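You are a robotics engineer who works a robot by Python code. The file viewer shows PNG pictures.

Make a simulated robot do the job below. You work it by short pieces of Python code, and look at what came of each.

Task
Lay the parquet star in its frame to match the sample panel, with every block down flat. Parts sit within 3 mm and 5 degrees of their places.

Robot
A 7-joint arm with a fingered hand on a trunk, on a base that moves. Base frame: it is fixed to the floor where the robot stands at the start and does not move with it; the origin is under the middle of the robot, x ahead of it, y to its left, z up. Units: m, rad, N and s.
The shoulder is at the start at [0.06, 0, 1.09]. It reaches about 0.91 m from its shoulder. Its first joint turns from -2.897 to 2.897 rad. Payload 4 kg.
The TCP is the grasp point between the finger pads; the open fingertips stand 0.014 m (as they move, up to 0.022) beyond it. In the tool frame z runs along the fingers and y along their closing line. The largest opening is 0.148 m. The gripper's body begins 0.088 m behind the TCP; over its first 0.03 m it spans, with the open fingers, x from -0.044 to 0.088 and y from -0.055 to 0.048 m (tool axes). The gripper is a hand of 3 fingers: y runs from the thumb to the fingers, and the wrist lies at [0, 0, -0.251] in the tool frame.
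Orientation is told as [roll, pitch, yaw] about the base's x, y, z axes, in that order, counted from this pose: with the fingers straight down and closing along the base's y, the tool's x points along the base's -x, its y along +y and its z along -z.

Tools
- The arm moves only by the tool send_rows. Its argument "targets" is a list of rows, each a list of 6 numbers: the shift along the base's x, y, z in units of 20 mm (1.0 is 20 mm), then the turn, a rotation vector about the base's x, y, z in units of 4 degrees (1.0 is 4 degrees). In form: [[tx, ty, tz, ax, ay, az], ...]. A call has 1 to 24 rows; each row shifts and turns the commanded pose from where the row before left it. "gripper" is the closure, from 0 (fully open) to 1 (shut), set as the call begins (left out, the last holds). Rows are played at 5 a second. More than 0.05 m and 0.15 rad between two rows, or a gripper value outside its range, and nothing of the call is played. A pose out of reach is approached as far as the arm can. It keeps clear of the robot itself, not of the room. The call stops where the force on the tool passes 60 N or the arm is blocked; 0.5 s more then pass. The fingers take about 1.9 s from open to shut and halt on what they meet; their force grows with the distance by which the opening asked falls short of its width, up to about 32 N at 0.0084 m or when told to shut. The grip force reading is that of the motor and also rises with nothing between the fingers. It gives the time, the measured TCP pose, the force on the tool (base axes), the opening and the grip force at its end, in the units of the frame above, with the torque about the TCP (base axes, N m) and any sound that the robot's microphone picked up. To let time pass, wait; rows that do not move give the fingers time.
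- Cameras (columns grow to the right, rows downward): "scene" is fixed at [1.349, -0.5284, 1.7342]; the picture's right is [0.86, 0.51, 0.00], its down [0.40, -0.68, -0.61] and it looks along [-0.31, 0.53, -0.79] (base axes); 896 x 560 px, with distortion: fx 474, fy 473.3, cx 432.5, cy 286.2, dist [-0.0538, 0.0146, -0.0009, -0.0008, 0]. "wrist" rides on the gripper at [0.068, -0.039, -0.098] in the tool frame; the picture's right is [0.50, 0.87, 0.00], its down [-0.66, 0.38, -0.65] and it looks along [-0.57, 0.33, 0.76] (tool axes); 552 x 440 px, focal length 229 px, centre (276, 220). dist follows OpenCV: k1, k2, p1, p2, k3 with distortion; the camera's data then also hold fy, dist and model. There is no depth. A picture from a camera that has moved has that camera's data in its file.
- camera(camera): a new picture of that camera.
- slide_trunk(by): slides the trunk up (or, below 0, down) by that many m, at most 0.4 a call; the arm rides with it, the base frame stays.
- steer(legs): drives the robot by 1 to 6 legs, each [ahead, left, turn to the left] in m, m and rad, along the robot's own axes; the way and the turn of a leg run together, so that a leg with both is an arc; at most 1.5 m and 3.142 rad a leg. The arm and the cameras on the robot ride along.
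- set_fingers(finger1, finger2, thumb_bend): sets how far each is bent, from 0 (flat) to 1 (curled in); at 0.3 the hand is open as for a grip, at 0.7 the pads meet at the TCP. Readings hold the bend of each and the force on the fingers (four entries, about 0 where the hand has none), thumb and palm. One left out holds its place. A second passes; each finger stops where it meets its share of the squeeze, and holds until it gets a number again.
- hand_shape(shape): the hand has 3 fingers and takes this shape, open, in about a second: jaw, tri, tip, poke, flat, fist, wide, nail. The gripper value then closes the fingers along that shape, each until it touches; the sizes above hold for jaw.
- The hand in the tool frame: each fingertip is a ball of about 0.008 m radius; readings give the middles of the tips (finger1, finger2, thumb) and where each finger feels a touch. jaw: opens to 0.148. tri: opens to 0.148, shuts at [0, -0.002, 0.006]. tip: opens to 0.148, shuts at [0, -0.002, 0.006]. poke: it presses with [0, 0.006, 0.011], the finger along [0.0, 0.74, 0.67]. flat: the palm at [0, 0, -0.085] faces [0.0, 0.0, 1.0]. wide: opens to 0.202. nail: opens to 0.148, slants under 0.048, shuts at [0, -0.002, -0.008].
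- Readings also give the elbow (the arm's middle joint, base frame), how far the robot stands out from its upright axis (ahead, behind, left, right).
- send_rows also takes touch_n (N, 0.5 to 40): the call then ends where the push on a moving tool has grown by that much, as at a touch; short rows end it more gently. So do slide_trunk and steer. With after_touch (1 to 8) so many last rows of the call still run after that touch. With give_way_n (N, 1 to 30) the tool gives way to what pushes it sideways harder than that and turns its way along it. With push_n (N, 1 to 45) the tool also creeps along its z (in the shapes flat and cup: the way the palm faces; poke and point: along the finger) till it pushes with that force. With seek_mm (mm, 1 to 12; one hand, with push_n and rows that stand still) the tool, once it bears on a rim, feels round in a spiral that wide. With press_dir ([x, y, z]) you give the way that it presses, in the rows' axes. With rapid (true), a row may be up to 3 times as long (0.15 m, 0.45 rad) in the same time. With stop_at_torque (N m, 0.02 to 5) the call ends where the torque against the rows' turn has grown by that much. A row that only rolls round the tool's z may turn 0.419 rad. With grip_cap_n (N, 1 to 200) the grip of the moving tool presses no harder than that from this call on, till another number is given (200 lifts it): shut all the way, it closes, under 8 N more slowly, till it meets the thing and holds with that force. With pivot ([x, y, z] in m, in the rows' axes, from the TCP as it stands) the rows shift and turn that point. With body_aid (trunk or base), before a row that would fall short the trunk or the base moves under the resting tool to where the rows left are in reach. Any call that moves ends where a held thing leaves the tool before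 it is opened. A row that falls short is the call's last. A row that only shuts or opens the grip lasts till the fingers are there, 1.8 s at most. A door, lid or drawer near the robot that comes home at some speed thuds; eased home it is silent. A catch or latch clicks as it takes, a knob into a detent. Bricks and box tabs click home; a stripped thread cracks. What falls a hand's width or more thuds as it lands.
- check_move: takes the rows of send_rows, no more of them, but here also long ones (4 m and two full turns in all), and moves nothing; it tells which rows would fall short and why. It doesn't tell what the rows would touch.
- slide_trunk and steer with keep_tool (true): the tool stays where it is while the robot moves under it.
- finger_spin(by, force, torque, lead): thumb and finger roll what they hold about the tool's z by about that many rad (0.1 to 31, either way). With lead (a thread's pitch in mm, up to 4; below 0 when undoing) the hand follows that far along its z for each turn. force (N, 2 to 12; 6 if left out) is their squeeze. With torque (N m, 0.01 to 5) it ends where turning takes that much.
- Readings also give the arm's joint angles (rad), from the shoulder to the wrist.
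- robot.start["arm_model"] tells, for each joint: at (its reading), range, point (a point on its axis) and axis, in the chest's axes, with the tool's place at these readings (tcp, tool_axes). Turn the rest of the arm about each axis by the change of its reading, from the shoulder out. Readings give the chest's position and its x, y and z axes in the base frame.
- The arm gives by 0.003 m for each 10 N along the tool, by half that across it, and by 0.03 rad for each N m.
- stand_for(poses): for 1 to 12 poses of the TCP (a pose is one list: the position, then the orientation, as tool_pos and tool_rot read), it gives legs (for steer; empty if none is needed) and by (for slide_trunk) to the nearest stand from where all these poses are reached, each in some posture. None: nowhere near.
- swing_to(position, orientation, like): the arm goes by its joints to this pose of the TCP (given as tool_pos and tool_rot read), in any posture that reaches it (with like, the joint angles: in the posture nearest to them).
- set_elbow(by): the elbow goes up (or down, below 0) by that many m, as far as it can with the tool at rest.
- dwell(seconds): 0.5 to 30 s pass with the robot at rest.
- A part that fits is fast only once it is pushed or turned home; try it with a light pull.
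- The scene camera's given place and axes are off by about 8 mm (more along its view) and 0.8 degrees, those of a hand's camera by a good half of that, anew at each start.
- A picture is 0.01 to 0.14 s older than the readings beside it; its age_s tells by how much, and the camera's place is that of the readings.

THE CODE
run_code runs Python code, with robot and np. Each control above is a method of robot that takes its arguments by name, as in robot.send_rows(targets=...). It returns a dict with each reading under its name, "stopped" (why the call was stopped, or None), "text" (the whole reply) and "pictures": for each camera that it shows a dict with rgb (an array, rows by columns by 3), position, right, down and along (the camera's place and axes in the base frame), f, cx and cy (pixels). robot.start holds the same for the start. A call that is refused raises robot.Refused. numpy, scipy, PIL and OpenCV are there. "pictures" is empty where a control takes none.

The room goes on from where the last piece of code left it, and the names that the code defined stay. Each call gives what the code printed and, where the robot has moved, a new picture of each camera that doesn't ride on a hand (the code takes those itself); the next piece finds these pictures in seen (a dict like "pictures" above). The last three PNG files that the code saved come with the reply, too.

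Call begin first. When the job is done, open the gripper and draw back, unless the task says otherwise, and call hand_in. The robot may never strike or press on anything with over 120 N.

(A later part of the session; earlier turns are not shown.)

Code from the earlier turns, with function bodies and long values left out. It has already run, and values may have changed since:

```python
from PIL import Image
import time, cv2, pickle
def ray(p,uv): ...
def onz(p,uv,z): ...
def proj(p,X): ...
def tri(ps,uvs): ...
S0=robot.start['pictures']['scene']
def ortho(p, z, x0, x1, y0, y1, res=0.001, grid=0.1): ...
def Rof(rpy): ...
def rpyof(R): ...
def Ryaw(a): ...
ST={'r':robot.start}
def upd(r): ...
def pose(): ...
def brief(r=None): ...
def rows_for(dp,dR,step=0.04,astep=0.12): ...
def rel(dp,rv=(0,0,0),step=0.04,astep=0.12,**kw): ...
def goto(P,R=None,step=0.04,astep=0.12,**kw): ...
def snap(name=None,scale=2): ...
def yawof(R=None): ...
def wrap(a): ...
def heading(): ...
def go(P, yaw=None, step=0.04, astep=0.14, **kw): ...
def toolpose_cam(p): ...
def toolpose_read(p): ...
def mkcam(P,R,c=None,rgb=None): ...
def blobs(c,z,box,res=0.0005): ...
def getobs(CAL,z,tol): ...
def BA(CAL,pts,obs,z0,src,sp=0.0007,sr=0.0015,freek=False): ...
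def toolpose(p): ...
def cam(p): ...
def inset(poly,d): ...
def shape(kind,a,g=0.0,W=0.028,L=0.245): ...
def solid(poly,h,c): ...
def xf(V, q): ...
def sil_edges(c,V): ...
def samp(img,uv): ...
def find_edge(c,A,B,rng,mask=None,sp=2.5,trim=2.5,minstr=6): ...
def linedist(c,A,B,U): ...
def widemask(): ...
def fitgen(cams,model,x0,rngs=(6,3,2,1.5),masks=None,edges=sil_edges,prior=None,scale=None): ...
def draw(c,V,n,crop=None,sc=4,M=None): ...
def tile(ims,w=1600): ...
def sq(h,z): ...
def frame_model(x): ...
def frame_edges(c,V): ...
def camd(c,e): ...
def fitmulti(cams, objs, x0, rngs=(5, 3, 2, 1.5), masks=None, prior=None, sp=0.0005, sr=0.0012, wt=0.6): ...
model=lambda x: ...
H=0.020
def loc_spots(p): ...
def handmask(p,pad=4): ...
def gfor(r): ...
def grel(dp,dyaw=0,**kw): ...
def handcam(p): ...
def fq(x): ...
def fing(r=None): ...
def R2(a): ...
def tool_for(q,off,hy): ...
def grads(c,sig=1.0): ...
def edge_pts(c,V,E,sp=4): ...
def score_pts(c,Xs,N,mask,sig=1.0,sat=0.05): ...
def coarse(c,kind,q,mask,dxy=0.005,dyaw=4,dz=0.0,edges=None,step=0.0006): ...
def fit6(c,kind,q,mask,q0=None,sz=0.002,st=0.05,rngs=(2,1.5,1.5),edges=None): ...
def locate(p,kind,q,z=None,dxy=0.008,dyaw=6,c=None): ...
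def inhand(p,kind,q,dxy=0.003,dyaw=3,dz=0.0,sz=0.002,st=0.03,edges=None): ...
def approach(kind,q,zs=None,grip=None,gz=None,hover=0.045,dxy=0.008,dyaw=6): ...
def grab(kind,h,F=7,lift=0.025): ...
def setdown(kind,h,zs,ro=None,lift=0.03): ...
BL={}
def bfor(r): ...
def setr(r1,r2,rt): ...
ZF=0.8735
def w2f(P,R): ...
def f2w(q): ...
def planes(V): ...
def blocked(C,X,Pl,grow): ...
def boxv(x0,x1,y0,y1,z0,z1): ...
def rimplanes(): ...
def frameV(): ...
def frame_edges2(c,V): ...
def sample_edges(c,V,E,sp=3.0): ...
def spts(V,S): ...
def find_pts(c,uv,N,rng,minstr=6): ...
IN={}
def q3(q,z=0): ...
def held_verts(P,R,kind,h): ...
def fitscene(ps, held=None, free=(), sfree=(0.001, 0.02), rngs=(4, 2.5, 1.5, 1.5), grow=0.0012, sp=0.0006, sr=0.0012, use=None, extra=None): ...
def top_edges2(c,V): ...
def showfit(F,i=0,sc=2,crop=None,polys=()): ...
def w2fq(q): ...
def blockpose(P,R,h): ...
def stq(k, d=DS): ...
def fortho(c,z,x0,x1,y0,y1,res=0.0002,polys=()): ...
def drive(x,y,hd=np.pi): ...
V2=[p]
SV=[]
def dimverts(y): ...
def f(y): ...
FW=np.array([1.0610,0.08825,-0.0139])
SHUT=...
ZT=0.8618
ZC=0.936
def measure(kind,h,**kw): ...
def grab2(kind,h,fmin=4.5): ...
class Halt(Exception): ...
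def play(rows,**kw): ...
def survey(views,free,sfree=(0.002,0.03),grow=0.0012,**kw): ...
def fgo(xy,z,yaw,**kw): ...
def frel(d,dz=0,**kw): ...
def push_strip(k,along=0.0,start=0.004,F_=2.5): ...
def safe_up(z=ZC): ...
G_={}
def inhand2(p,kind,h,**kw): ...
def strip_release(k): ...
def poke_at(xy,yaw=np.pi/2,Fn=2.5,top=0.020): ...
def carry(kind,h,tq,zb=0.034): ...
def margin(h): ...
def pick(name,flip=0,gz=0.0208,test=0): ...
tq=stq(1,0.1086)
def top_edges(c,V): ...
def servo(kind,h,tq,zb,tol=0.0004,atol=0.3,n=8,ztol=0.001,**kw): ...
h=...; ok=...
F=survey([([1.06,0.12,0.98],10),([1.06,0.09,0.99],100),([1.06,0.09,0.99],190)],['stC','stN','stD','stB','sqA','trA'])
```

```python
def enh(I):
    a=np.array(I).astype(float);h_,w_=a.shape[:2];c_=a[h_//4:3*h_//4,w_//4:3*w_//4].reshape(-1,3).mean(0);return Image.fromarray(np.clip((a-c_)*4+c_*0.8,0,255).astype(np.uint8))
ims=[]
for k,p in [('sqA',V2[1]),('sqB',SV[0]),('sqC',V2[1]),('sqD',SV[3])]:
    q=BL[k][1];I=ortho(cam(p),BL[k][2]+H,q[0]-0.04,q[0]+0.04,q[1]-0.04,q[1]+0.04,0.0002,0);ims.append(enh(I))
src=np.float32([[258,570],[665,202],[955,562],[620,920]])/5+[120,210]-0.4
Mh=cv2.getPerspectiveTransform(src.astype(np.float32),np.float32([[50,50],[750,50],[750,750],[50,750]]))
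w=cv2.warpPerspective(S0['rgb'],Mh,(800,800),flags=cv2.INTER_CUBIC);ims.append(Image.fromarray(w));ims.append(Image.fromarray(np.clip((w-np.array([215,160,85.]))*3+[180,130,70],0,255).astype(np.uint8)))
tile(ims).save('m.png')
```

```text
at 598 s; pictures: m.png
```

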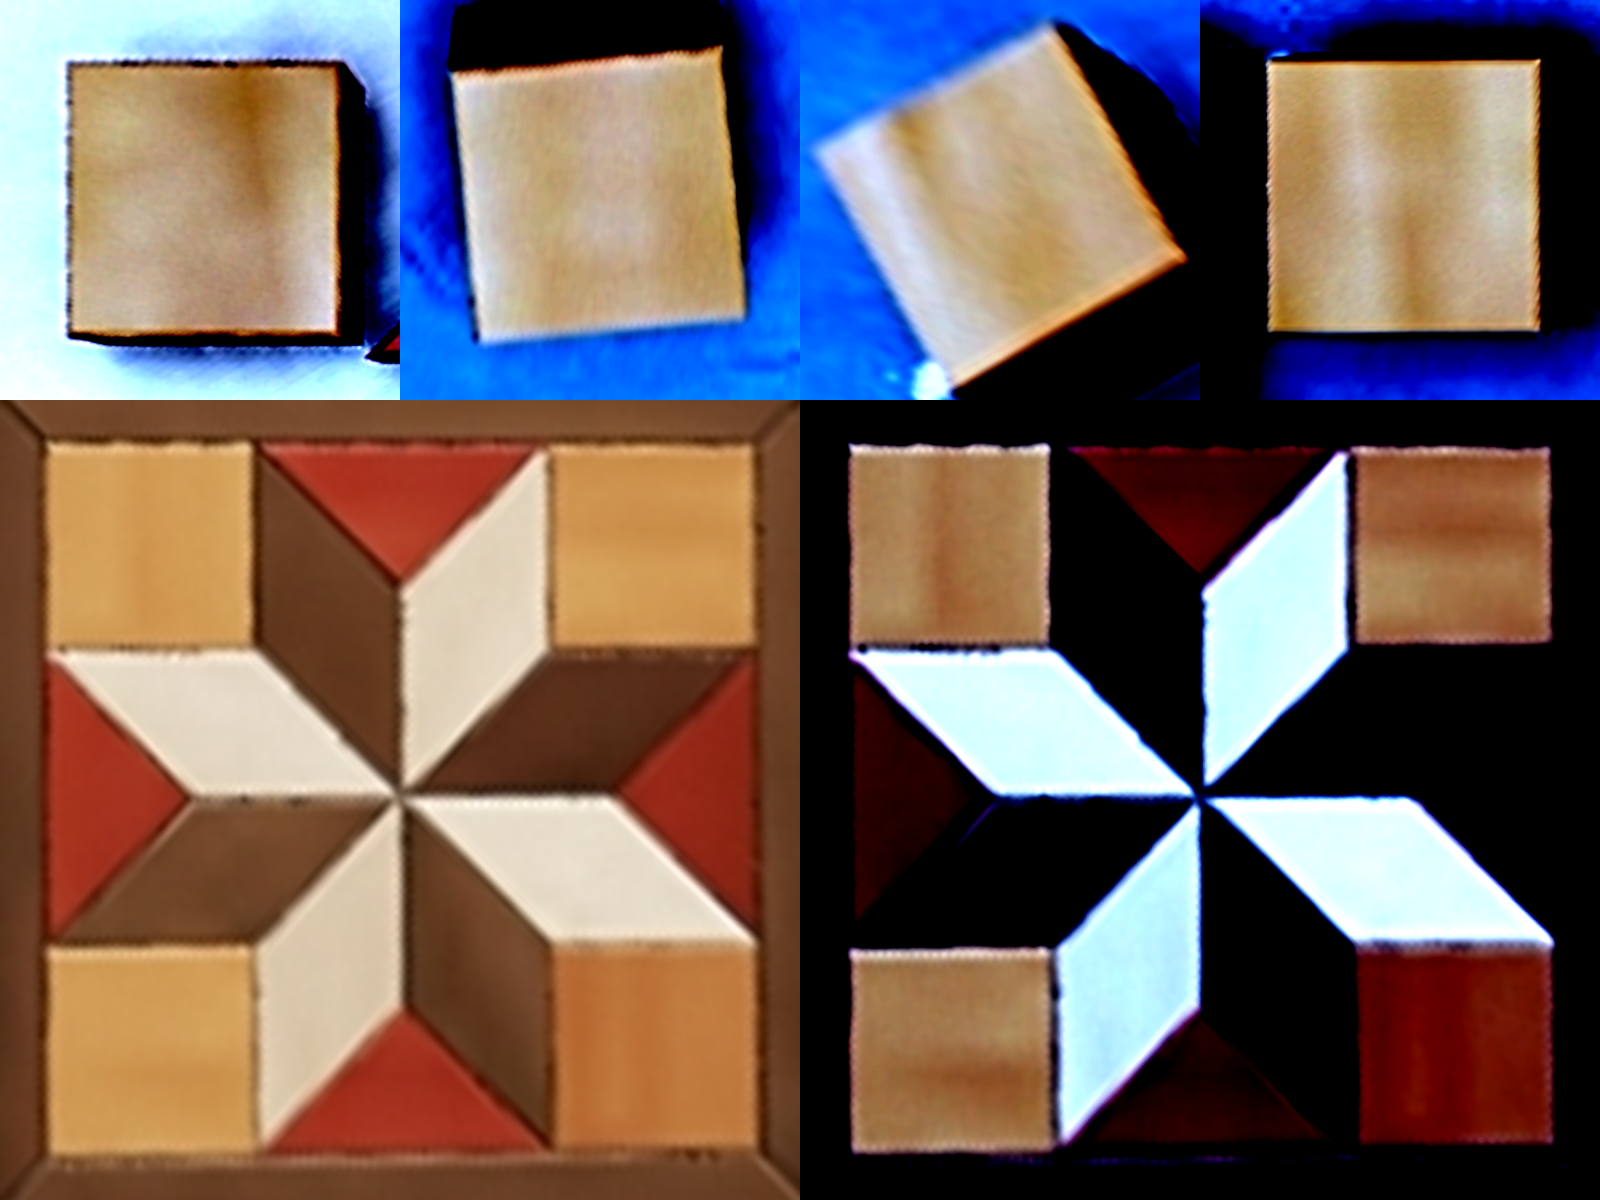

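```python
SC=1.008
def sqq(sx,sy): return np.array([sx*0.0676*SC,sy*0.0676*SC,0.0 if sx*sy>0 else np.pi/2])
def trq(k): a=k*np.pi/2;d=(0.0956-0.0164)*SC;return np.array([d*np.cos(a),d*np.sin(a),wrap(a+np.pi/2)])
def diq(j): a=np.radians(22.5+45*j);d=0.05174*SC;return np.array([d*np.cos(a),d*np.sin(a),a])  # even j dark, odd j light
def lower(kind,h,tq,tol=0.00045,atol=0.4):
    h,b,F,ok=servo(kind,h,tq,0.0228,tol=tol+0.0002,atol=atol,n=7)
    zt=0.020+h[2]+0.0152   # block's underside when the fingertips meet the neighbours' tops
    h,b,F,ok=servo(kind,h,tq,zt+0.0016,tol=tol,atol=atol,n=7,ztol=0.0009)
    return h,b,F,ok
def release(name,kind,b,grow=0.005):
    t=np.array(ST['r']['fingertips']);rr=np.hypot(t[:,0],t[:,1])
    r=setr(rr[0]+grow,rr[1]+grow,rr[2]+grow);print('  released',r['finger forces'],r['force'],r.get('sound'))
    IN[name]=[kind,np.array([b[0],b[1],b[3]])];safe_up(ZF+0.07)
def check(name,tq,free=None,n=2):
    upd(robot.hand_shape(shape='wide'));P,R=pose();y0=yawof();ps=[snap()]
    w=f2w(IN[name][1])
    if n>1:
        bx,by,_=ST['r']['robot x, y, heading'];c0=np.arctan2(w[1]-by,w[0]-bx)-np.pi/2
        y1=y0+(np.radians(70) if wrap(y0-c0)<0 else -np.radians(70));go([w[0],w[1],ZF+0.07],y1);ps.append(snap())
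    kind=IN[name][0];c=fitscene(ps[:1],use=[k for k in ['frame']+list(IN) if k!=name])['cams'][0]
    qc,s=coarse(c,kind,q3(IN[name][1]),handmask(ps[0]),0.004,3,edges=lambda c,V:[e for e in top_edges(c,V) if min(e)>=len(V)//3]);IN[name][1]=qc[[0,1,3]]
    F=fitscene(ps,free=[name]+(free or []),sfree=(0.001,0.02),rngs=(2.5,1.5,1.5));F['ps']=ps
    for k,v in F['q'].items(): IN[k][1]=v
    d=IN[name][1]-tq;print('  =>',name,'off target',np.round(d[:2]*1e3,2),round(np.degrees(wrap(d[2])),2),'+-',np.round(F['sdq'][name][:2]*1e3,2),F['info'],round(s,2))
    for k in free or []: print('    ',k,np.round(IN[k][1]*[1e3,1e3,57.296],2))
    return F
def show2(F): tile([showfit(F,i,sc=3,crop=(126,0,426,300)) for i in range(len(F['cams']))],1800).save('m.png')
h=pick('sqC',flip=np.pi/2)
tq=sqq(1,1)+[0,0,np.pi/2]
h=carry('sq',h,tq,zb=0.03)
h,b,F,ok=lower('sq',h,tq);print(ok);showfit(F,sc=3).save('m.png')
```

```text
found xyz [1.12437e+03 3.13200e+02 8.40000e-01] yaw,rx,ry [118.99] (0.09, 159, 0.97, 0.76)
  pre xyz [  0.1    3.28 -20.83] yaw,rx,ry [ 0.01  0.02 -0.16] (0.09, 171, 0.99, 0.75)
  grip 0.0345 0.026 [1.1, 1.2, 0.0, 0.0, 1.2, 0.1]
  shut xyz [  0.18   7.05 -21.24] yaw,rx,ry [ 0.3  -0.34 -0.44] (0.14, 98, 0.84, 0.45)
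  lifted xyz [  0.2    7.61 -21.35] yaw,rx,ry [ 0.76 -0.33 -0.74] (0.12, 91, 0.89, 0.49) [1.1, 1.0, 0.0, 0.1, 1.0, 0.0]
  margin 2.9
Traceback (most recent call last):
  File "code63", line 29, in <module>
    h=pick('sqC',flip=np.pi/2)
  File "code59", line 14, in pick
    if not ok or margin(h)<0.0015: tile(ims).save('m.png');raise Halt('grip doubtful')
                                                           ^^^^^^^^^^^^^^^^^^^^^^^^^^^
Halt: grip doubtful
at 610 s; pictures: scene, m.png
```

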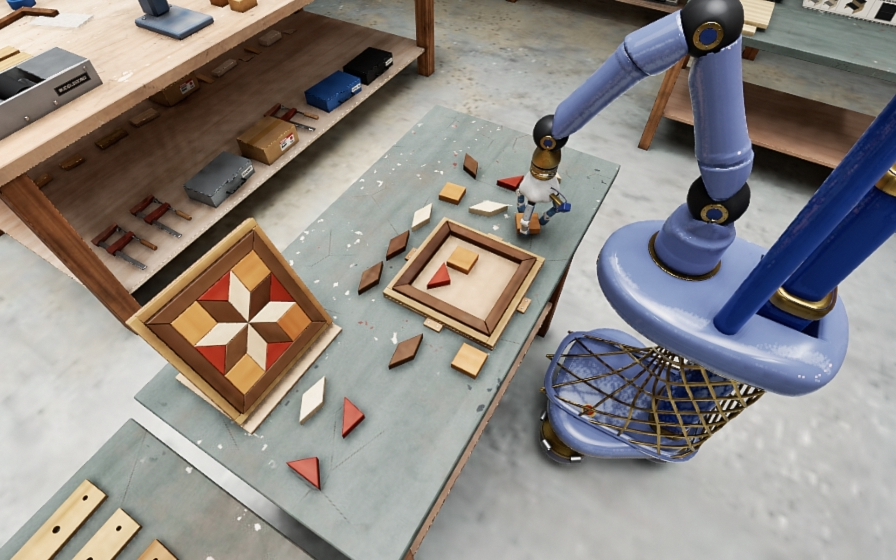

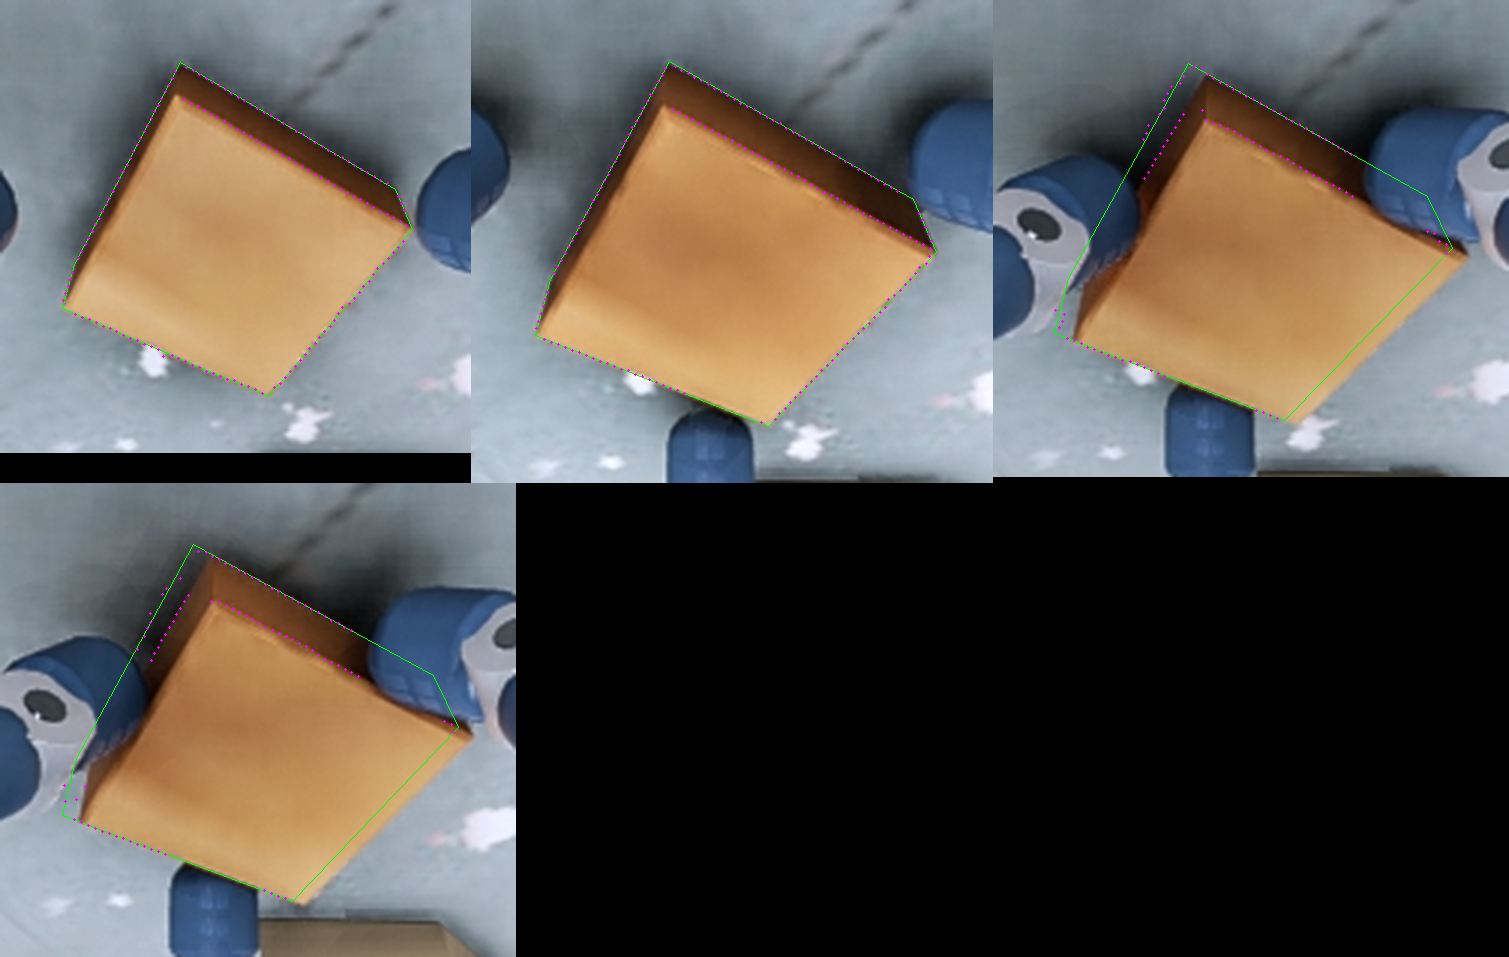

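```python
fing();h,info,im=inhand(snap(),'sq',[0,0.0105,-0.0213,0],dxy=0.003);print(fq(h),info)
q=setdown('sq',h,ZT,lift=0.022);q[2]-=np.pi/2;BL['sqC']=('sq',q,ZT)
def grab2(kind,h,fmin=4.5):
    if kind in('sq','tr'): r=rel([0,0,0],gripper=1.0,grip_cap_n=7);rf=rt=0
    else:
        for rf,rt in SHUT[kind]: r=setr(rf,rf,rt)
        for it in range(2):
            ff=r['finger forces']
            if ff[4]>=fmin and min(ff[:2])>1.8: break
            rf-=0.001;rt-=0.001;r=setr(rf,rf,rt)
    print('  grip',round(rf,4),round(rt,4),r['finger forces'])
    h1,info,i1=inhand(snap(),kind,h,dxy=0.005,dyaw=3,st=0.01);print('  shut',fq(h1),info)
    r=rel([0,0,0.012],step=0.004)
    h2,info,i2=inhand(snap(),kind,h1,dxy=0.002,dyaw=2,st=0.02);print('  lifted',fq(h2),info,r['finger forces'])
    ok=info[3]>0.52 and info[2]>0.65 and abs(h2[2]-h[2])<0.0025 and min(r['finger forces'][:2])>1.5 and np.abs(h2[4:]).max()<0.07
    return h2,ok,[i1,i2]
def release(name,kind,b,grow=0.005):
    t=np.array(ST['r']['fingertips']);rr=np.hypot(t[:,0],t[:,1])
    r=rel([0,0,0],gripper=gfor(rr.max()+grow)) if kind in('sq','tr') else setr(rr[0]+grow,rr[1]+grow,rr[2]+grow)
    print('  released',r['finger forces'],r['force'],r.get('sound'))
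    IN[name]=[kind,np.array([b[0],b[1],b[3]])];G_['rel']=snap();safe_up(ZF+0.07)
h=pick('sqC',flip=np.pi/2)
tq=sqq(1,1)+[0,0,np.pi/2]
h=carry('sq',h,tq,zb=0.03)
h,b,F,ok=lower('sq',h,tq);print(ok);showfit(F,sc=3).save('m.png')
```

```text
w 0.0401 gf 1.8 ff [1.1, 1.0, 0.0, 0.1, 1.0, 0.0] tips [[0.035, 0.0189, 0.0065], [-0.0341, 0.0182, 0.0064], [-0.0003, -0.0229, 0.0062]] touch [[0.0277, 0.0195, 0.0064], [-0.0282, 0.019, 0.006], [-0.0001, -0.016, 0.0063]]
xyz [-1.000e-02  1.110e+01 -2.112e+01] yaw,rx,ry [ 0.41 -0.79 -0.48] (0.09, 141, 0.97, 0.62)
  down [1.1275, 0.3147, 0.8804] [0.5, -0.4, 1.2] False
  at xyz [ -0.04  12.   -17.66] yaw,rx,ry [ 0.38  0.26 -0.34] (0.1, 149, 0.99, 0.61) world [1.1172 0.3095 2.0806]
found xyz [1117.87  308.97    1.12] yaw,rx,ry [119.27] (0.1, 158, 0.99, 0.77)
  pre xyz [ -0.87   3.97 -20.22] yaw,rx,ry [-0.04 -0.01 -0.28] (0.13, 205, 0.94, 0.75)
  grip 0 0 [6.1, 6.2, 0.0, 0.0, 4.3, 0.0]
  shut xyz [ -0.07   4.34 -19.88] yaw,rx,ry [-0.2  -0.17 -0.76] (0.12, 146, 0.96, 0.62)
  lifted xyz [ -0.15   4.46 -19.8 ] yaw,rx,ry [-0.14 -0.23 -0.95] (0.15, 147, 0.93, 0.62) [6.3, 6.2, 0.0, 0.0, 4.0, 0.1]
  margin 3.9
  carried xyz [ -0.35   5.65 -19.83] yaw,rx,ry [-0.15 -0.31 -0.98] (0.14, 91, 0.91) [-0.452, 0.351, 0.112, 2.032, -0.056, 0.764, 0.597] [6.8, 6.9, 0.0, 0.0, 2.5, 0.0]
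  z 29.6 err [-2.26  1.51] yaw -0.09 tilt [ 0.9 -0.4] (0.23, 502, 0.86) (0.09, 93, 0.95) F [-0.1, -0.2, 0.6]
  z 23.3 err [-0.15  0.25] yaw -0.17 tilt [ 1.2 -0.4] (0.21, 505, 0.84) (0.16, 93, 0.96) F [0.1, -0.3, -0.1]
  z 23.3 err [-0.14  0.26] yaw -0.19 tilt [ 1.2 -0.4] (0.21, 504, 0.85) (0.14, 92, 0.98) F [0.1, -0.3, -0.1]
  z 17.1 err [-0.34 -0.26] yaw -0.29 tilt [ 1.  -0.3] (0.17, 416, 0.97) (0.11, 94, 0.97) F [-0.8, -0.4, -0.3]
True
at 626 s; pictures: scene, m.png
```

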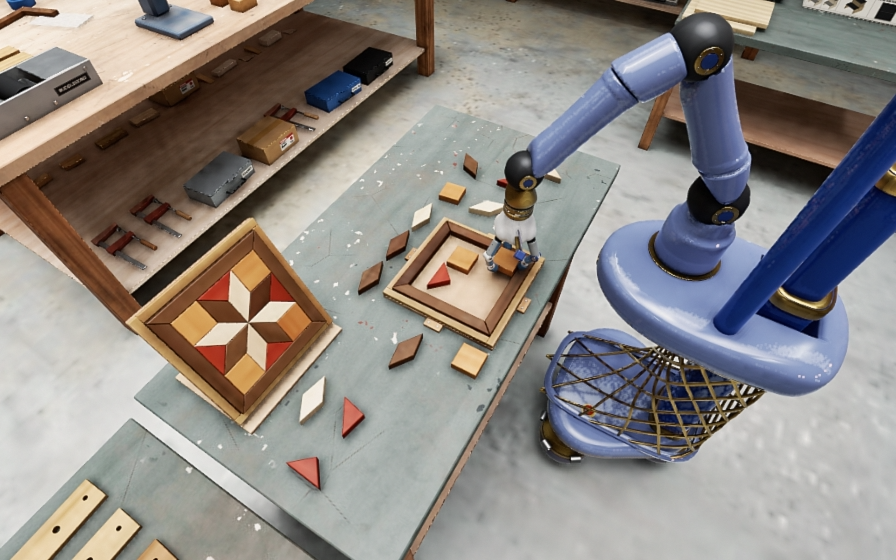

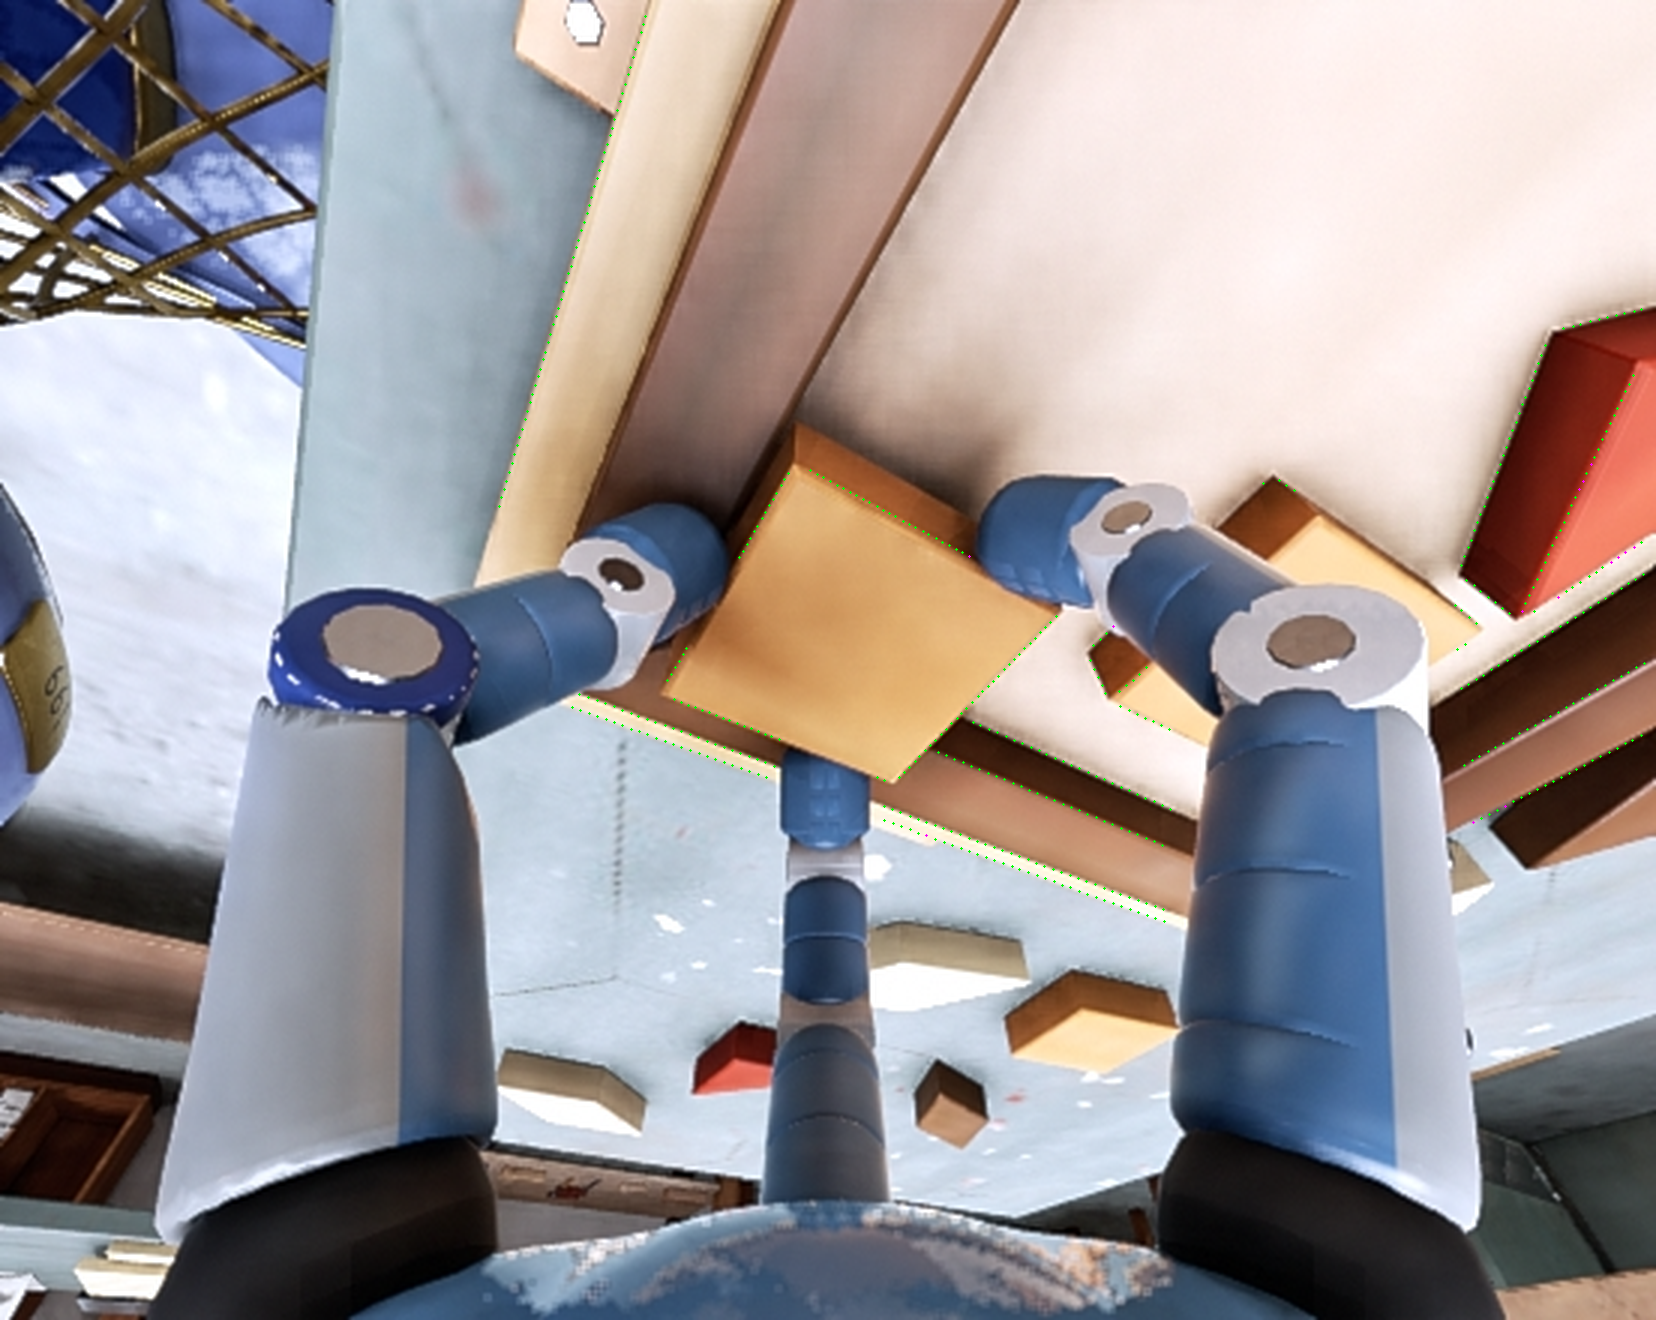

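```python
def top_edges2(c,V):
    n=len(V)//3;C=c['position'];E=[]
    def vis(a,b,d):
        nr=np.cross(V[b]-V[a],V[d]-V[a]);nr/=np.linalg.norm(nr);t=(V[b]-V[a])/np.linalg.norm(V[b]-V[a]);w=C-V[a];w=w-t*(w@t);return nr@w/np.linalg.norm(w)
    sv=[vis(i,(i+1)%n,n+i) for i in range(n)];cv=[vis(n+i,n+(i+1)%n,2*n+i) for i in range(n)]
    for i in range(n):
        j=(i+1)%n
        if sv[i]>0:
            if sv[i]>0.14: E+=[(i,j),(n+i,n+j)]
        elif cv[i]>0:
            if cv[i]>0.45 or cv[i]<0.15: E.append((n+i,n+j))
            else: E.append((n+i,n+j))
        else: E.append((2*n+i,2*n+j))
        if (sv[i-1]>0)!=(sv[i]>0): E.append((i,n+i))
    return E
def settle(name,kind,h,tq):
    r=rel([0,0,-0.003],step=0.001,touch_n=2.0)
    if r['stopped']: rel([0,0,0.0005])
    h,b,F=measure(kind,h);print('  before release',np.round((b[:2]-tq[:2])*1e3,2),'z',round(b[2]*1e3,1),'yaw',round(np.degrees(wrap(b[3]-tq[2])),2),np.round(np.degrees(b[4:]),1),F['info'],F['hinfo'],ST['r']['force'])
    G_.update(h=h,b=b,F=F)
    if b[2]>0.0178 or np.linalg.norm(b[:2]-tq[:2])>0.0014: showfit(F,sc=3).save('m.png');raise Halt('not seated')
    release(name,kind,b)
settle('sqC','sq',h,tq)
F=check('sqC',tq,free=['stB','stD']);show2(F)
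```

```text
before release [ 0.16 -0.22] z 14.4 yaw -0.23 [ 0.9 -0.2] (0.19, 520, 0.85) (0.12, 95, 0.98) [0.3, -0.1, 0.1]
  released [0.1, 0.1, 0.0, 0.0, 0.0, 0.1] [-0.5, 0.2, -0.3] None
  => sqC off target [-5.88 -0.1 ] -0.5 +- [0.1 0.1] (0.17, 1660, 0.9) 0.66
     stB [  -1.17  109.15 -179.86]
     stD [109.54   0.    89.95]
at 633 s; pictures: scene, m.png
```

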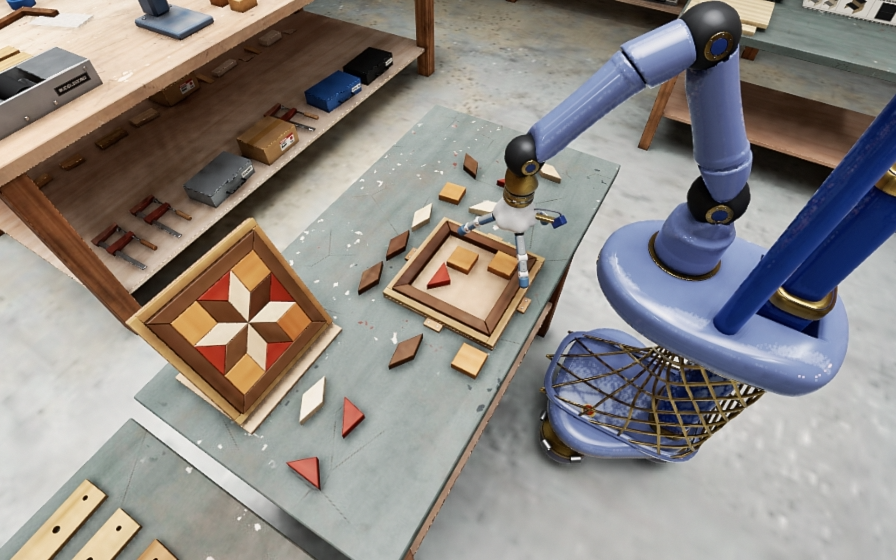

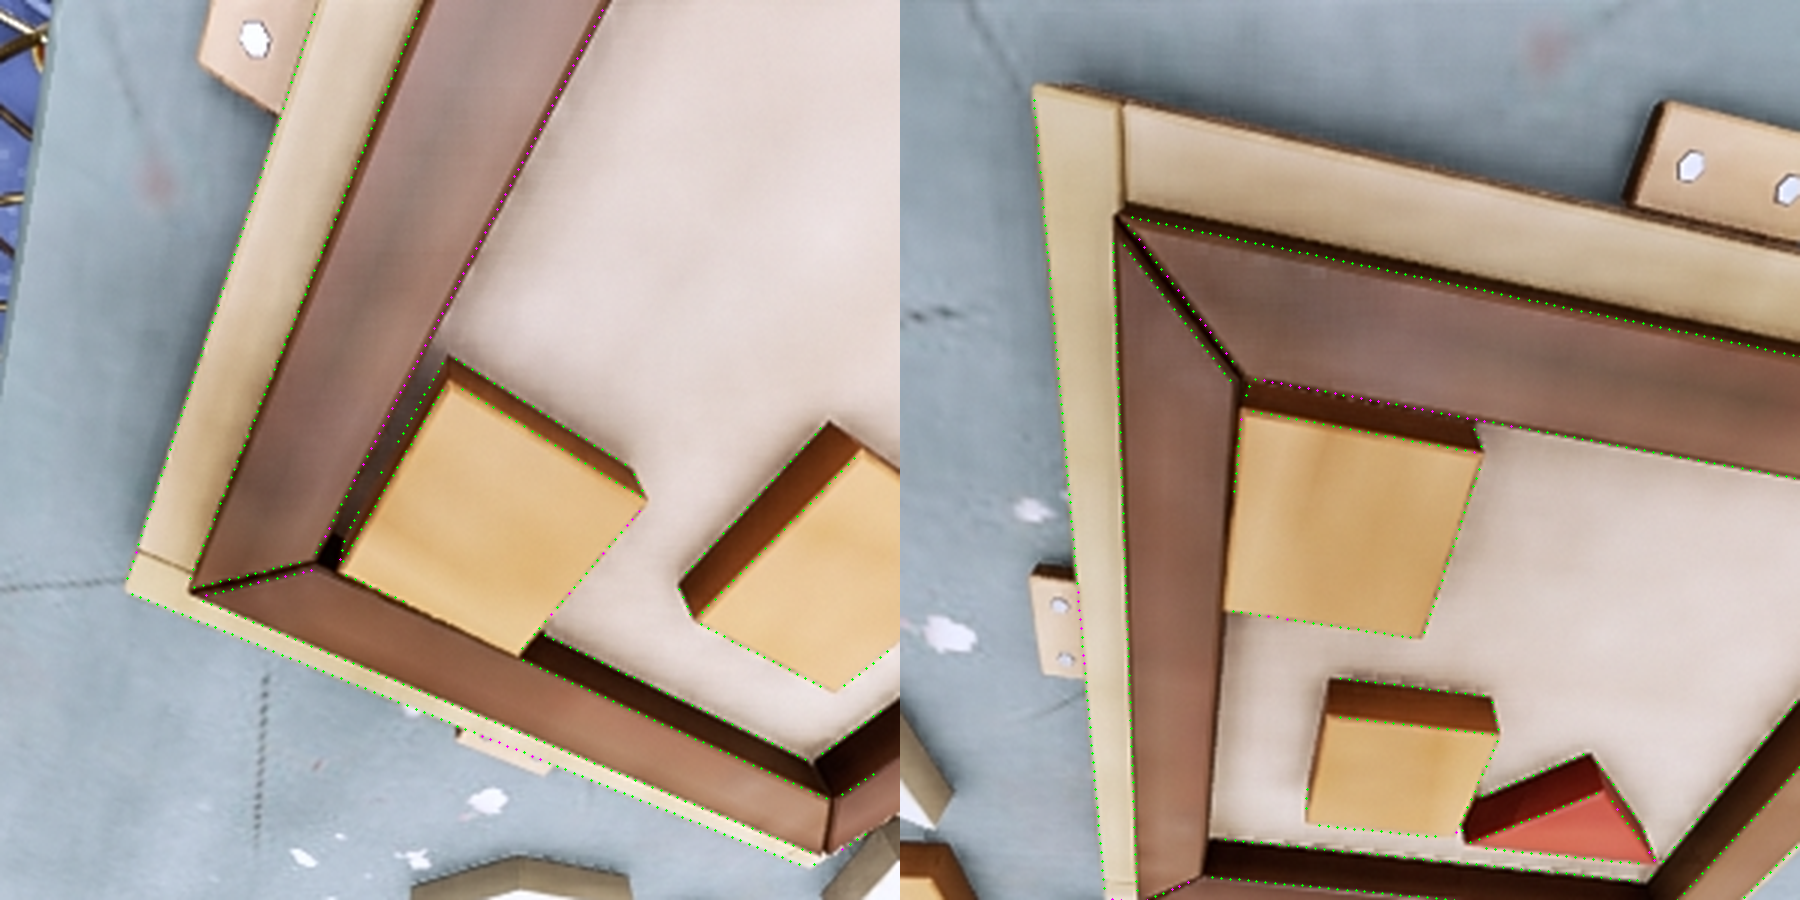

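```python
IN['stB'][1]=np.array([0.0002,0.1091,np.pi]);IN['stD'][1]=np.array([0.1092,-0.0002,np.pi/2])
m=np.zeros((440,552),np.uint8)
cv2.fillPoly(m,[np.array([[75,440],[78,375],[172,240],[178,215],[210,208],[232,188],[275,183],[296,200],[292,215],[325,203],[335,187],[375,186],[428,190],[470,186],[514,205],[512,420],[500,440]])],1)
cv2.fillPoly(m,[np.array([[185,395],[178,365],[228,268],[250,240],[285,232],[287,262],[262,258],[248,280],[248,395]])],0)
cv2.fillPoly(m,[np.array([[303,395],[303,280],[335,275],[366,252],[412,258],[388,360],[380,395]])],0)
MASKP=m>0;handmask0=handmask
def handmask(p,pad=4): return MASKP if p['r']['shape']=='poke' else handmask0(p,pad)
def tip_f(P,R): return P+R@np.array(ST['r']['fingertips'][2])
def nudge(name,pt,ang,goal,zball=0.0135,tol=0.0003,maxtravel=0.016,gap=0.003,yaw=None):
    # push block `name` at point pt of its side, along ang, until its centre has come `goal` along ang
    u=np.array([np.cos(ang),np.sin(ang)]);yaw=ang-np.pi/2 if yaw is None else yaw
    if pose()[0][2]<ZF+0.05: safe_up(ZF+0.06)
    if ST['r']['shape']!='poke': upd(robot.hand_shape(shape='poke'))
    ball=np.array(pt)-u*(0.0085+gap);tip=np.array(ST['r']['fingertips'][2])
    fgo(ball-R2(yaw)@[-tip[0],tip[1]],0.06,yaw);fgo(ball-R2(yaw)@[-tip[0],tip[1]],0.040,yaw,step=0.007)
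    F=fitscene([snap()]);t=tip_f(*F['tp'][0]);frel(ball-t[:2])
    r=rel([0,0,zball-t[2]],step=0.003,touch_n=2.0)
    if r['stopped']: snap('m.png');safe_up(ZF+0.06);raise Halt('finger landed on something')
    s0=np.array(IN[name][1][:2]);trav=0;moved=0
    while trav<maxtravel:
        F=fitscene([snap()],free=[name],sfree=(0.001,0.02),rngs=(3,2,1.5));IN[name][1]=F['q'][name];moved=(IN[name][1][:2]-s0)@u
        print('   nudge',round(trav*1e3,1),'moved',round(moved*1e3,2),np.round(IN[name][1]*[1e3,1e3,57.3],2),F['info'],ST['r']['force'],ST['r']['finger forces'][4])
        left=goal-moved
        if left<tol or ST['r']['finger forces'][4]>2.0: break
        st=min(0.0012,max(0.0004,left*0.6)) if (moved>0.0003 or trav>gap-0.0012) else 0.0012
        frel(u*st);trav+=st
    G_['F']=F
    try: frel(-u*0.002)
    except Halt as e: print(e)
    safe_up(ZF+0.07)
q=IN['sqC'][1]
nudge('sqC',[q[0]-0.0276,q[1]],0.0,0.0683-q[0])
I=showfit(G_['F'])
F=check('sqC',tq);show2(F);I.save('w.png')
```

```text
nudge 0.0 moved 0.4 [62.67 68.1  89.02] (0.19, 703, 0.86) [0.0, -0.5, 0.3] 0.0
   nudge 1.2 moved 0.29 [62.55 68.3  89.68] (0.2, 709, 0.85) [0.3, 0.4, -0.4] 0.0
   nudge 2.4 moved 0.37 [62.63 68.5  90.12] (0.19, 700, 0.86) [-0.6, 0.0, 0.7] 0.0
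   nudge 3.6 moved 0.28 [62.54 68.53 90.1 ] (0.19, 686, 0.86) [0.1, -0.2, -0.1] 0.2
   nudge 4.8 moved 1.26 [63.52 68.33 89.9 ] (0.2, 694, 0.86) [-0.3, 0.6, 0.3] 0.2
   nudge 6.0 moved 2.58 [64.84 68.48 89.65] (0.18, 688, 0.87) [-0.3, -1.1, -0.8] 0.1
   nudge 7.2 moved 3.15 [65.41 68.45 89.84] (0.25, 801, 0.81) [-0.7, 0.1, 0.0] 0.1
   nudge 8.4 moved 5.0 [67.26 68.53 89.87] (0.18, 676, 0.89) [0.2, -0.1, 0.1] 0.2
   nudge 9.0 moved 5.4 [67.66 68.42 89.79] (0.24, 787, 0.81) [0.7, 0.1, 0.3] 0.0
   nudge 9.4 moved 6.0 [68.27 68.41 89.59] (0.25, 787, 0.83) [-1.2, 0.3, -0.1] 0.2
  => sqC off target [-0.06  0.13] -0.31 +- [0.11 0.15] (0.15, 1665, 0.95) 0.83
at 651 s; pictures: scene, m.png, w.png
```

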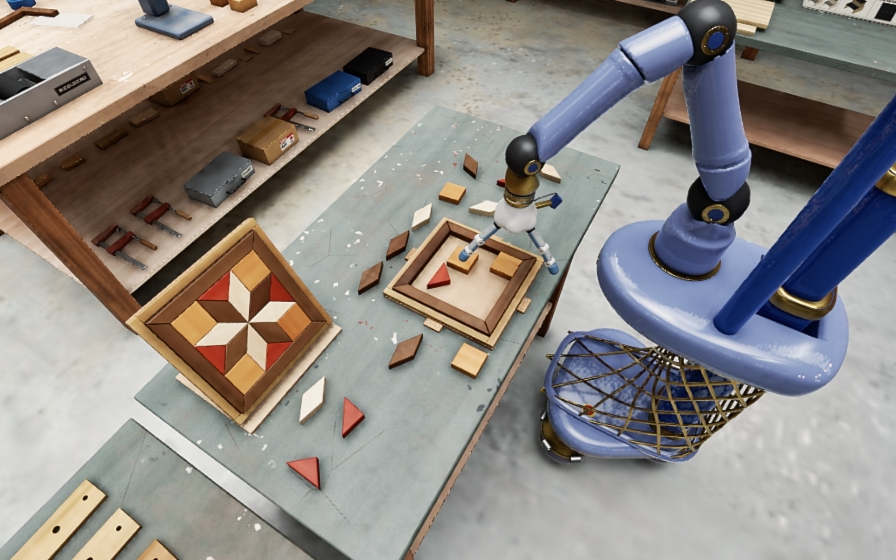

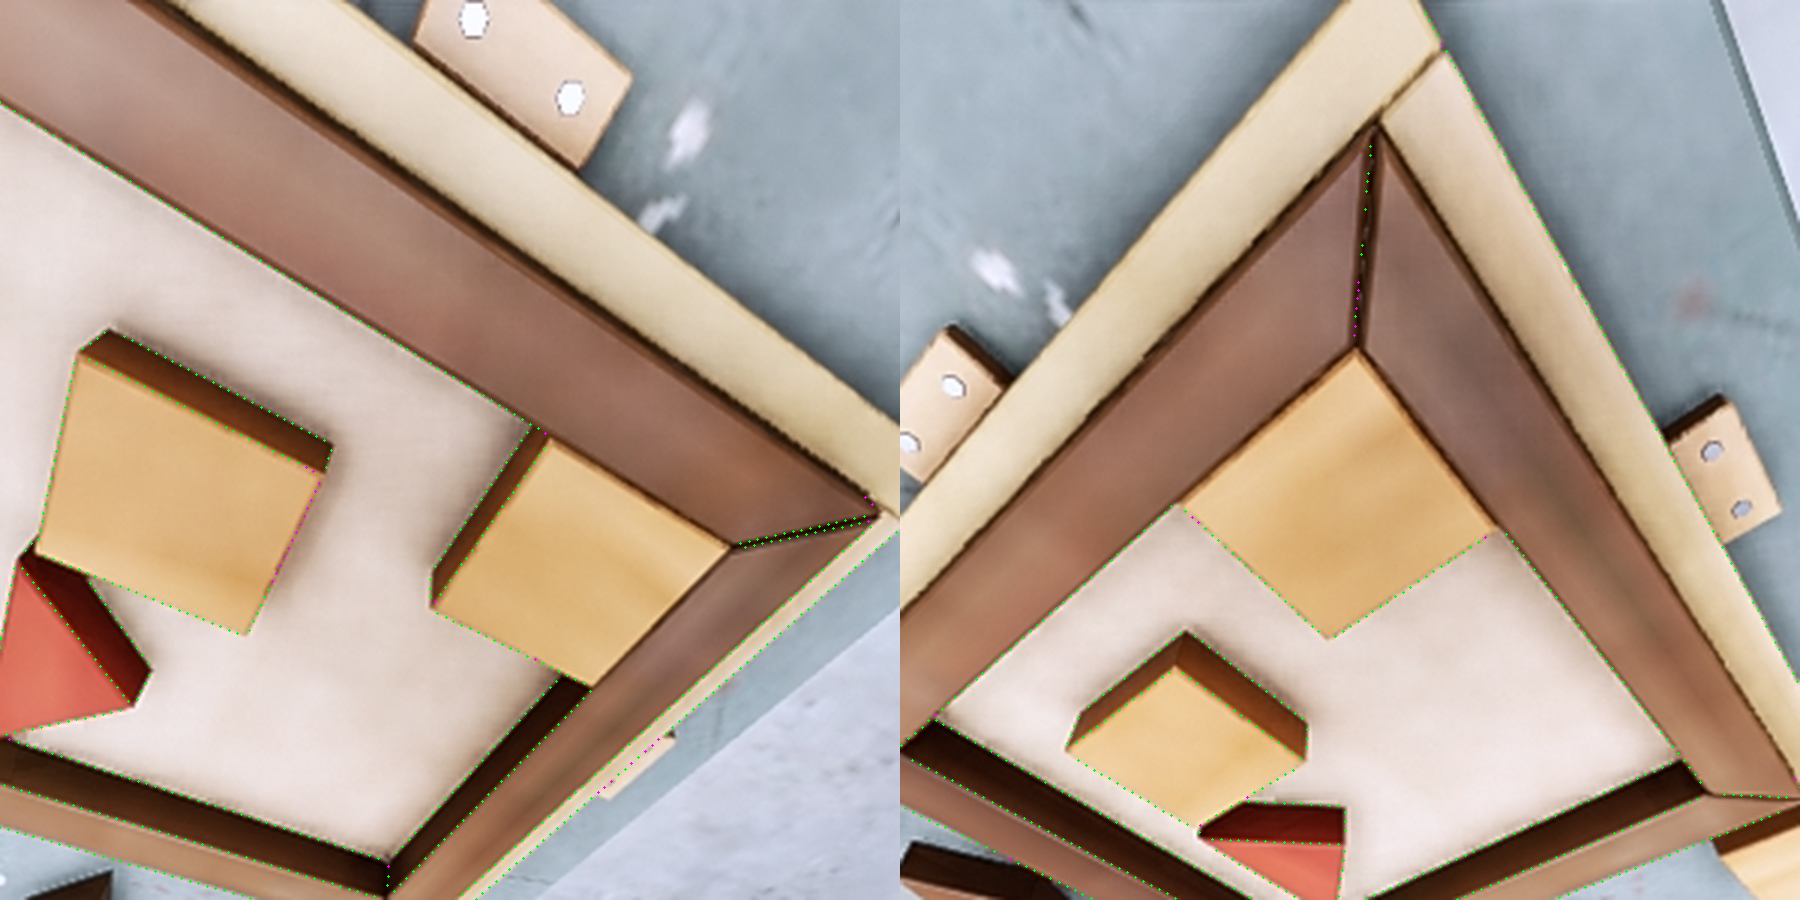

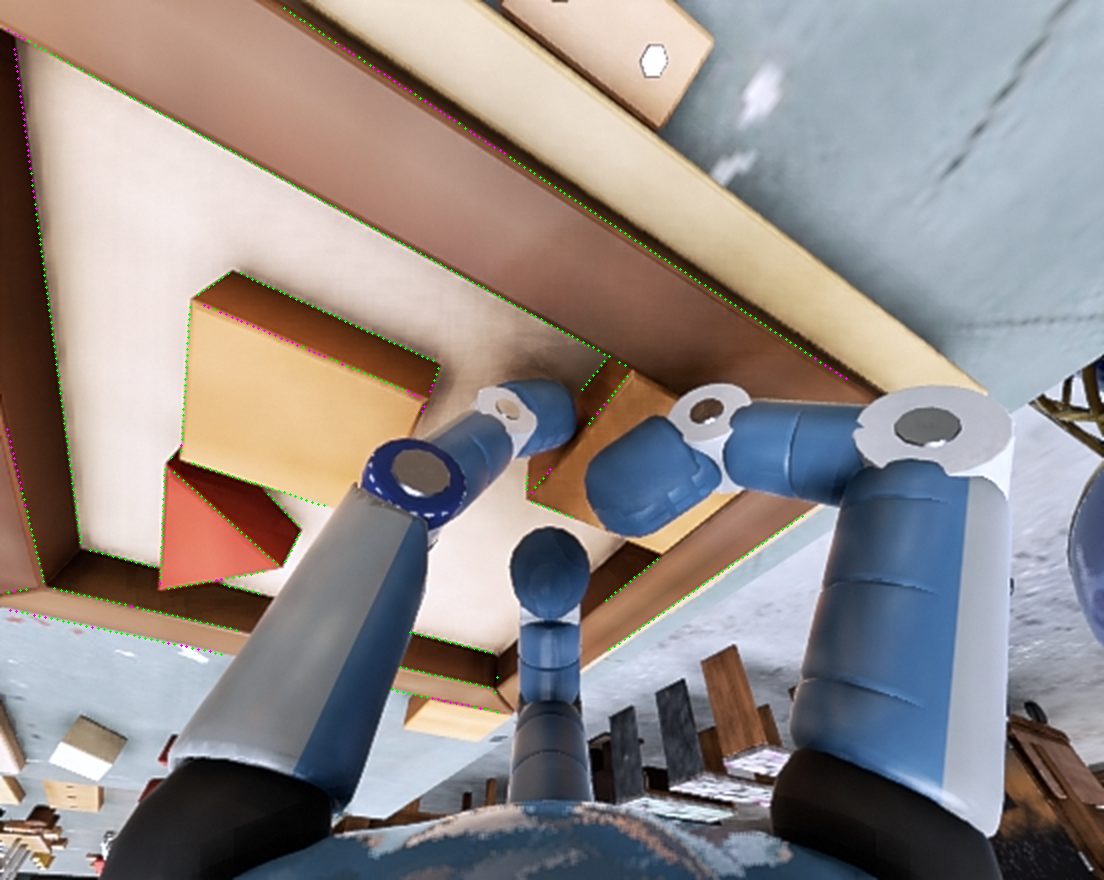

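```python
def f2wq(q): return list(f2w(q))
def release(name,kind,b,grow=0.005):
    t=np.array(ST['r']['fingertips']);rr=np.hypot(t[:,0],t[:,1])
    try:
        if kind in('sq','tr'):
            for cap in(3.5,1.5):
                r=upd(robot.send_rows(targets=[[0]*6]*4,gripper=1.0,grip_cap_n=cap));print('  ease',r['finger forces'],r['stopped'])
                if r['stopped'] or max(r['finger forces'][:2])<0.3: break
            r=upd(robot.send_rows(targets=[[0]*6],gripper=gfor(rr.max()+grow)))
        else: r=setr(rr[0]+grow,rr[1]+grow,rr[2]+grow)
    except robot.Refused as e: print(e)
    print('  released',r['finger forces'],r['force'],r.get('sound'))
    IN[name]=[kind,np.array([b[0],b[1],b[3]])];G_['rel']=snap();safe_up(ZF+0.07)
def lay(name,tq,flip=0,free=None,**kw):
    kind=BL[name][0];h=pick(name,flip=flip,**kw);G_['tq']=tq
    h=carry(kind,h,tq,zb=0.03);h,b,F,ok=lower(kind,h,tq)
    settle(name,kind,h,tq);F=check(name,tq,free=free);show2(F);return F
BL['sqA']=('sq',f2wq(IN['sqA'][1]),ZF)
F=lay('sqA',sqq(-1,1)*[1,1,0],flip=np.pi/2)
```

```text
found xyz [1.03297e+03 1.22690e+02 9.90000e-01] yaw,rx,ry [-90.15] (0.06, 156, 0.99, 0.81)
  pre xyz [  0.09   3.31 -21.81] yaw,rx,ry [ 0.3  -0.03 -0.2 ] (0.1, 171, 0.98, 0.78)
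  pre xyz [ 1.000e-02  4.040e+00 -2.053e+01] yaw,rx,ry [ 0.39 -0.11 -0.19] (0.11, 206, 0.92, 0.8)
  grip 0 0 [4.6, 4.6, 0.0, 0.0, 4.0, 0.0]
  shut xyz [  0.33   5.75 -20.06] yaw,rx,ry [-0.17 -0.68 -0.42] (0.11, 149, 0.86, 0.65)
  lifted xyz [  0.35   5.85 -19.85] yaw,rx,ry [ 0.15 -1.06 -0.47] (0.1, 143, 0.9, 0.64) [5.3, 5.4, 0.1, 0.1, 4.8, 0.0]
  margin 3.7
  carried xyz [  0.17   6.39 -19.7 ] yaw,rx,ry [-0.52 -1.02 -0.48] (0.1, 90, 0.94) [-0.648, 0.691, -0.349, 1.48, 0.258, 1.018, 1.81] [6.8, 6.9, 0.1, 0.1, 2.9, 0.0]
  z 31.9 err [0.56 1.88] yaw -0.32 tilt [-0.9 -0.6] (0.14, 566, 0.96) (0.09, 91, 0.85) F [1.1, -0.1, 0.0]
  z 21.9 err [ 0.25 -0.35] yaw -0.23 tilt [-0.8 -0.5] (0.14, 563, 0.96) (0.08, 91, 0.97) F [1.1, 0.9, -0.7]
  z 21.9 err [ 0.24 -0.35] yaw -0.22 tilt [-0.8 -0.4] (0.14, 563, 0.96) (0.08, 91, 0.97) F [1.1, 0.9, -0.7]
  z 17.1 err [-0.43  0.1 ] yaw -0.17 tilt [-0.9 -0.5] (0.13, 554, 0.95) (0.08, 89, 0.92) F [-0.3, 0.1, -0.9]
  before release [-0.55  0.1 ] z 14.9 yaw 0.0 [-0.8 -0.6] (0.1, 547, 0.96) (0.1, 92, 0.88) [1.1, 0.0, -0.9]
  ease [3.9, 3.9, 0.0, 0.0, 1.0, 0.0] None
  ease [1.2, 1.2, 0.0, 0.1, 0.2, 0.0] None
  released [0.0, 0.1, 0.0, 0.1, 0.0, 0.0] [-0.3, 0.5, -0.3] None
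  => sqA off target [ 0.34 -0.45] -0.45 +- [0.13 0.1 ] (0.12, 1486, 0.94) 0.85
at 681 s; pictures: scene, m.png
```

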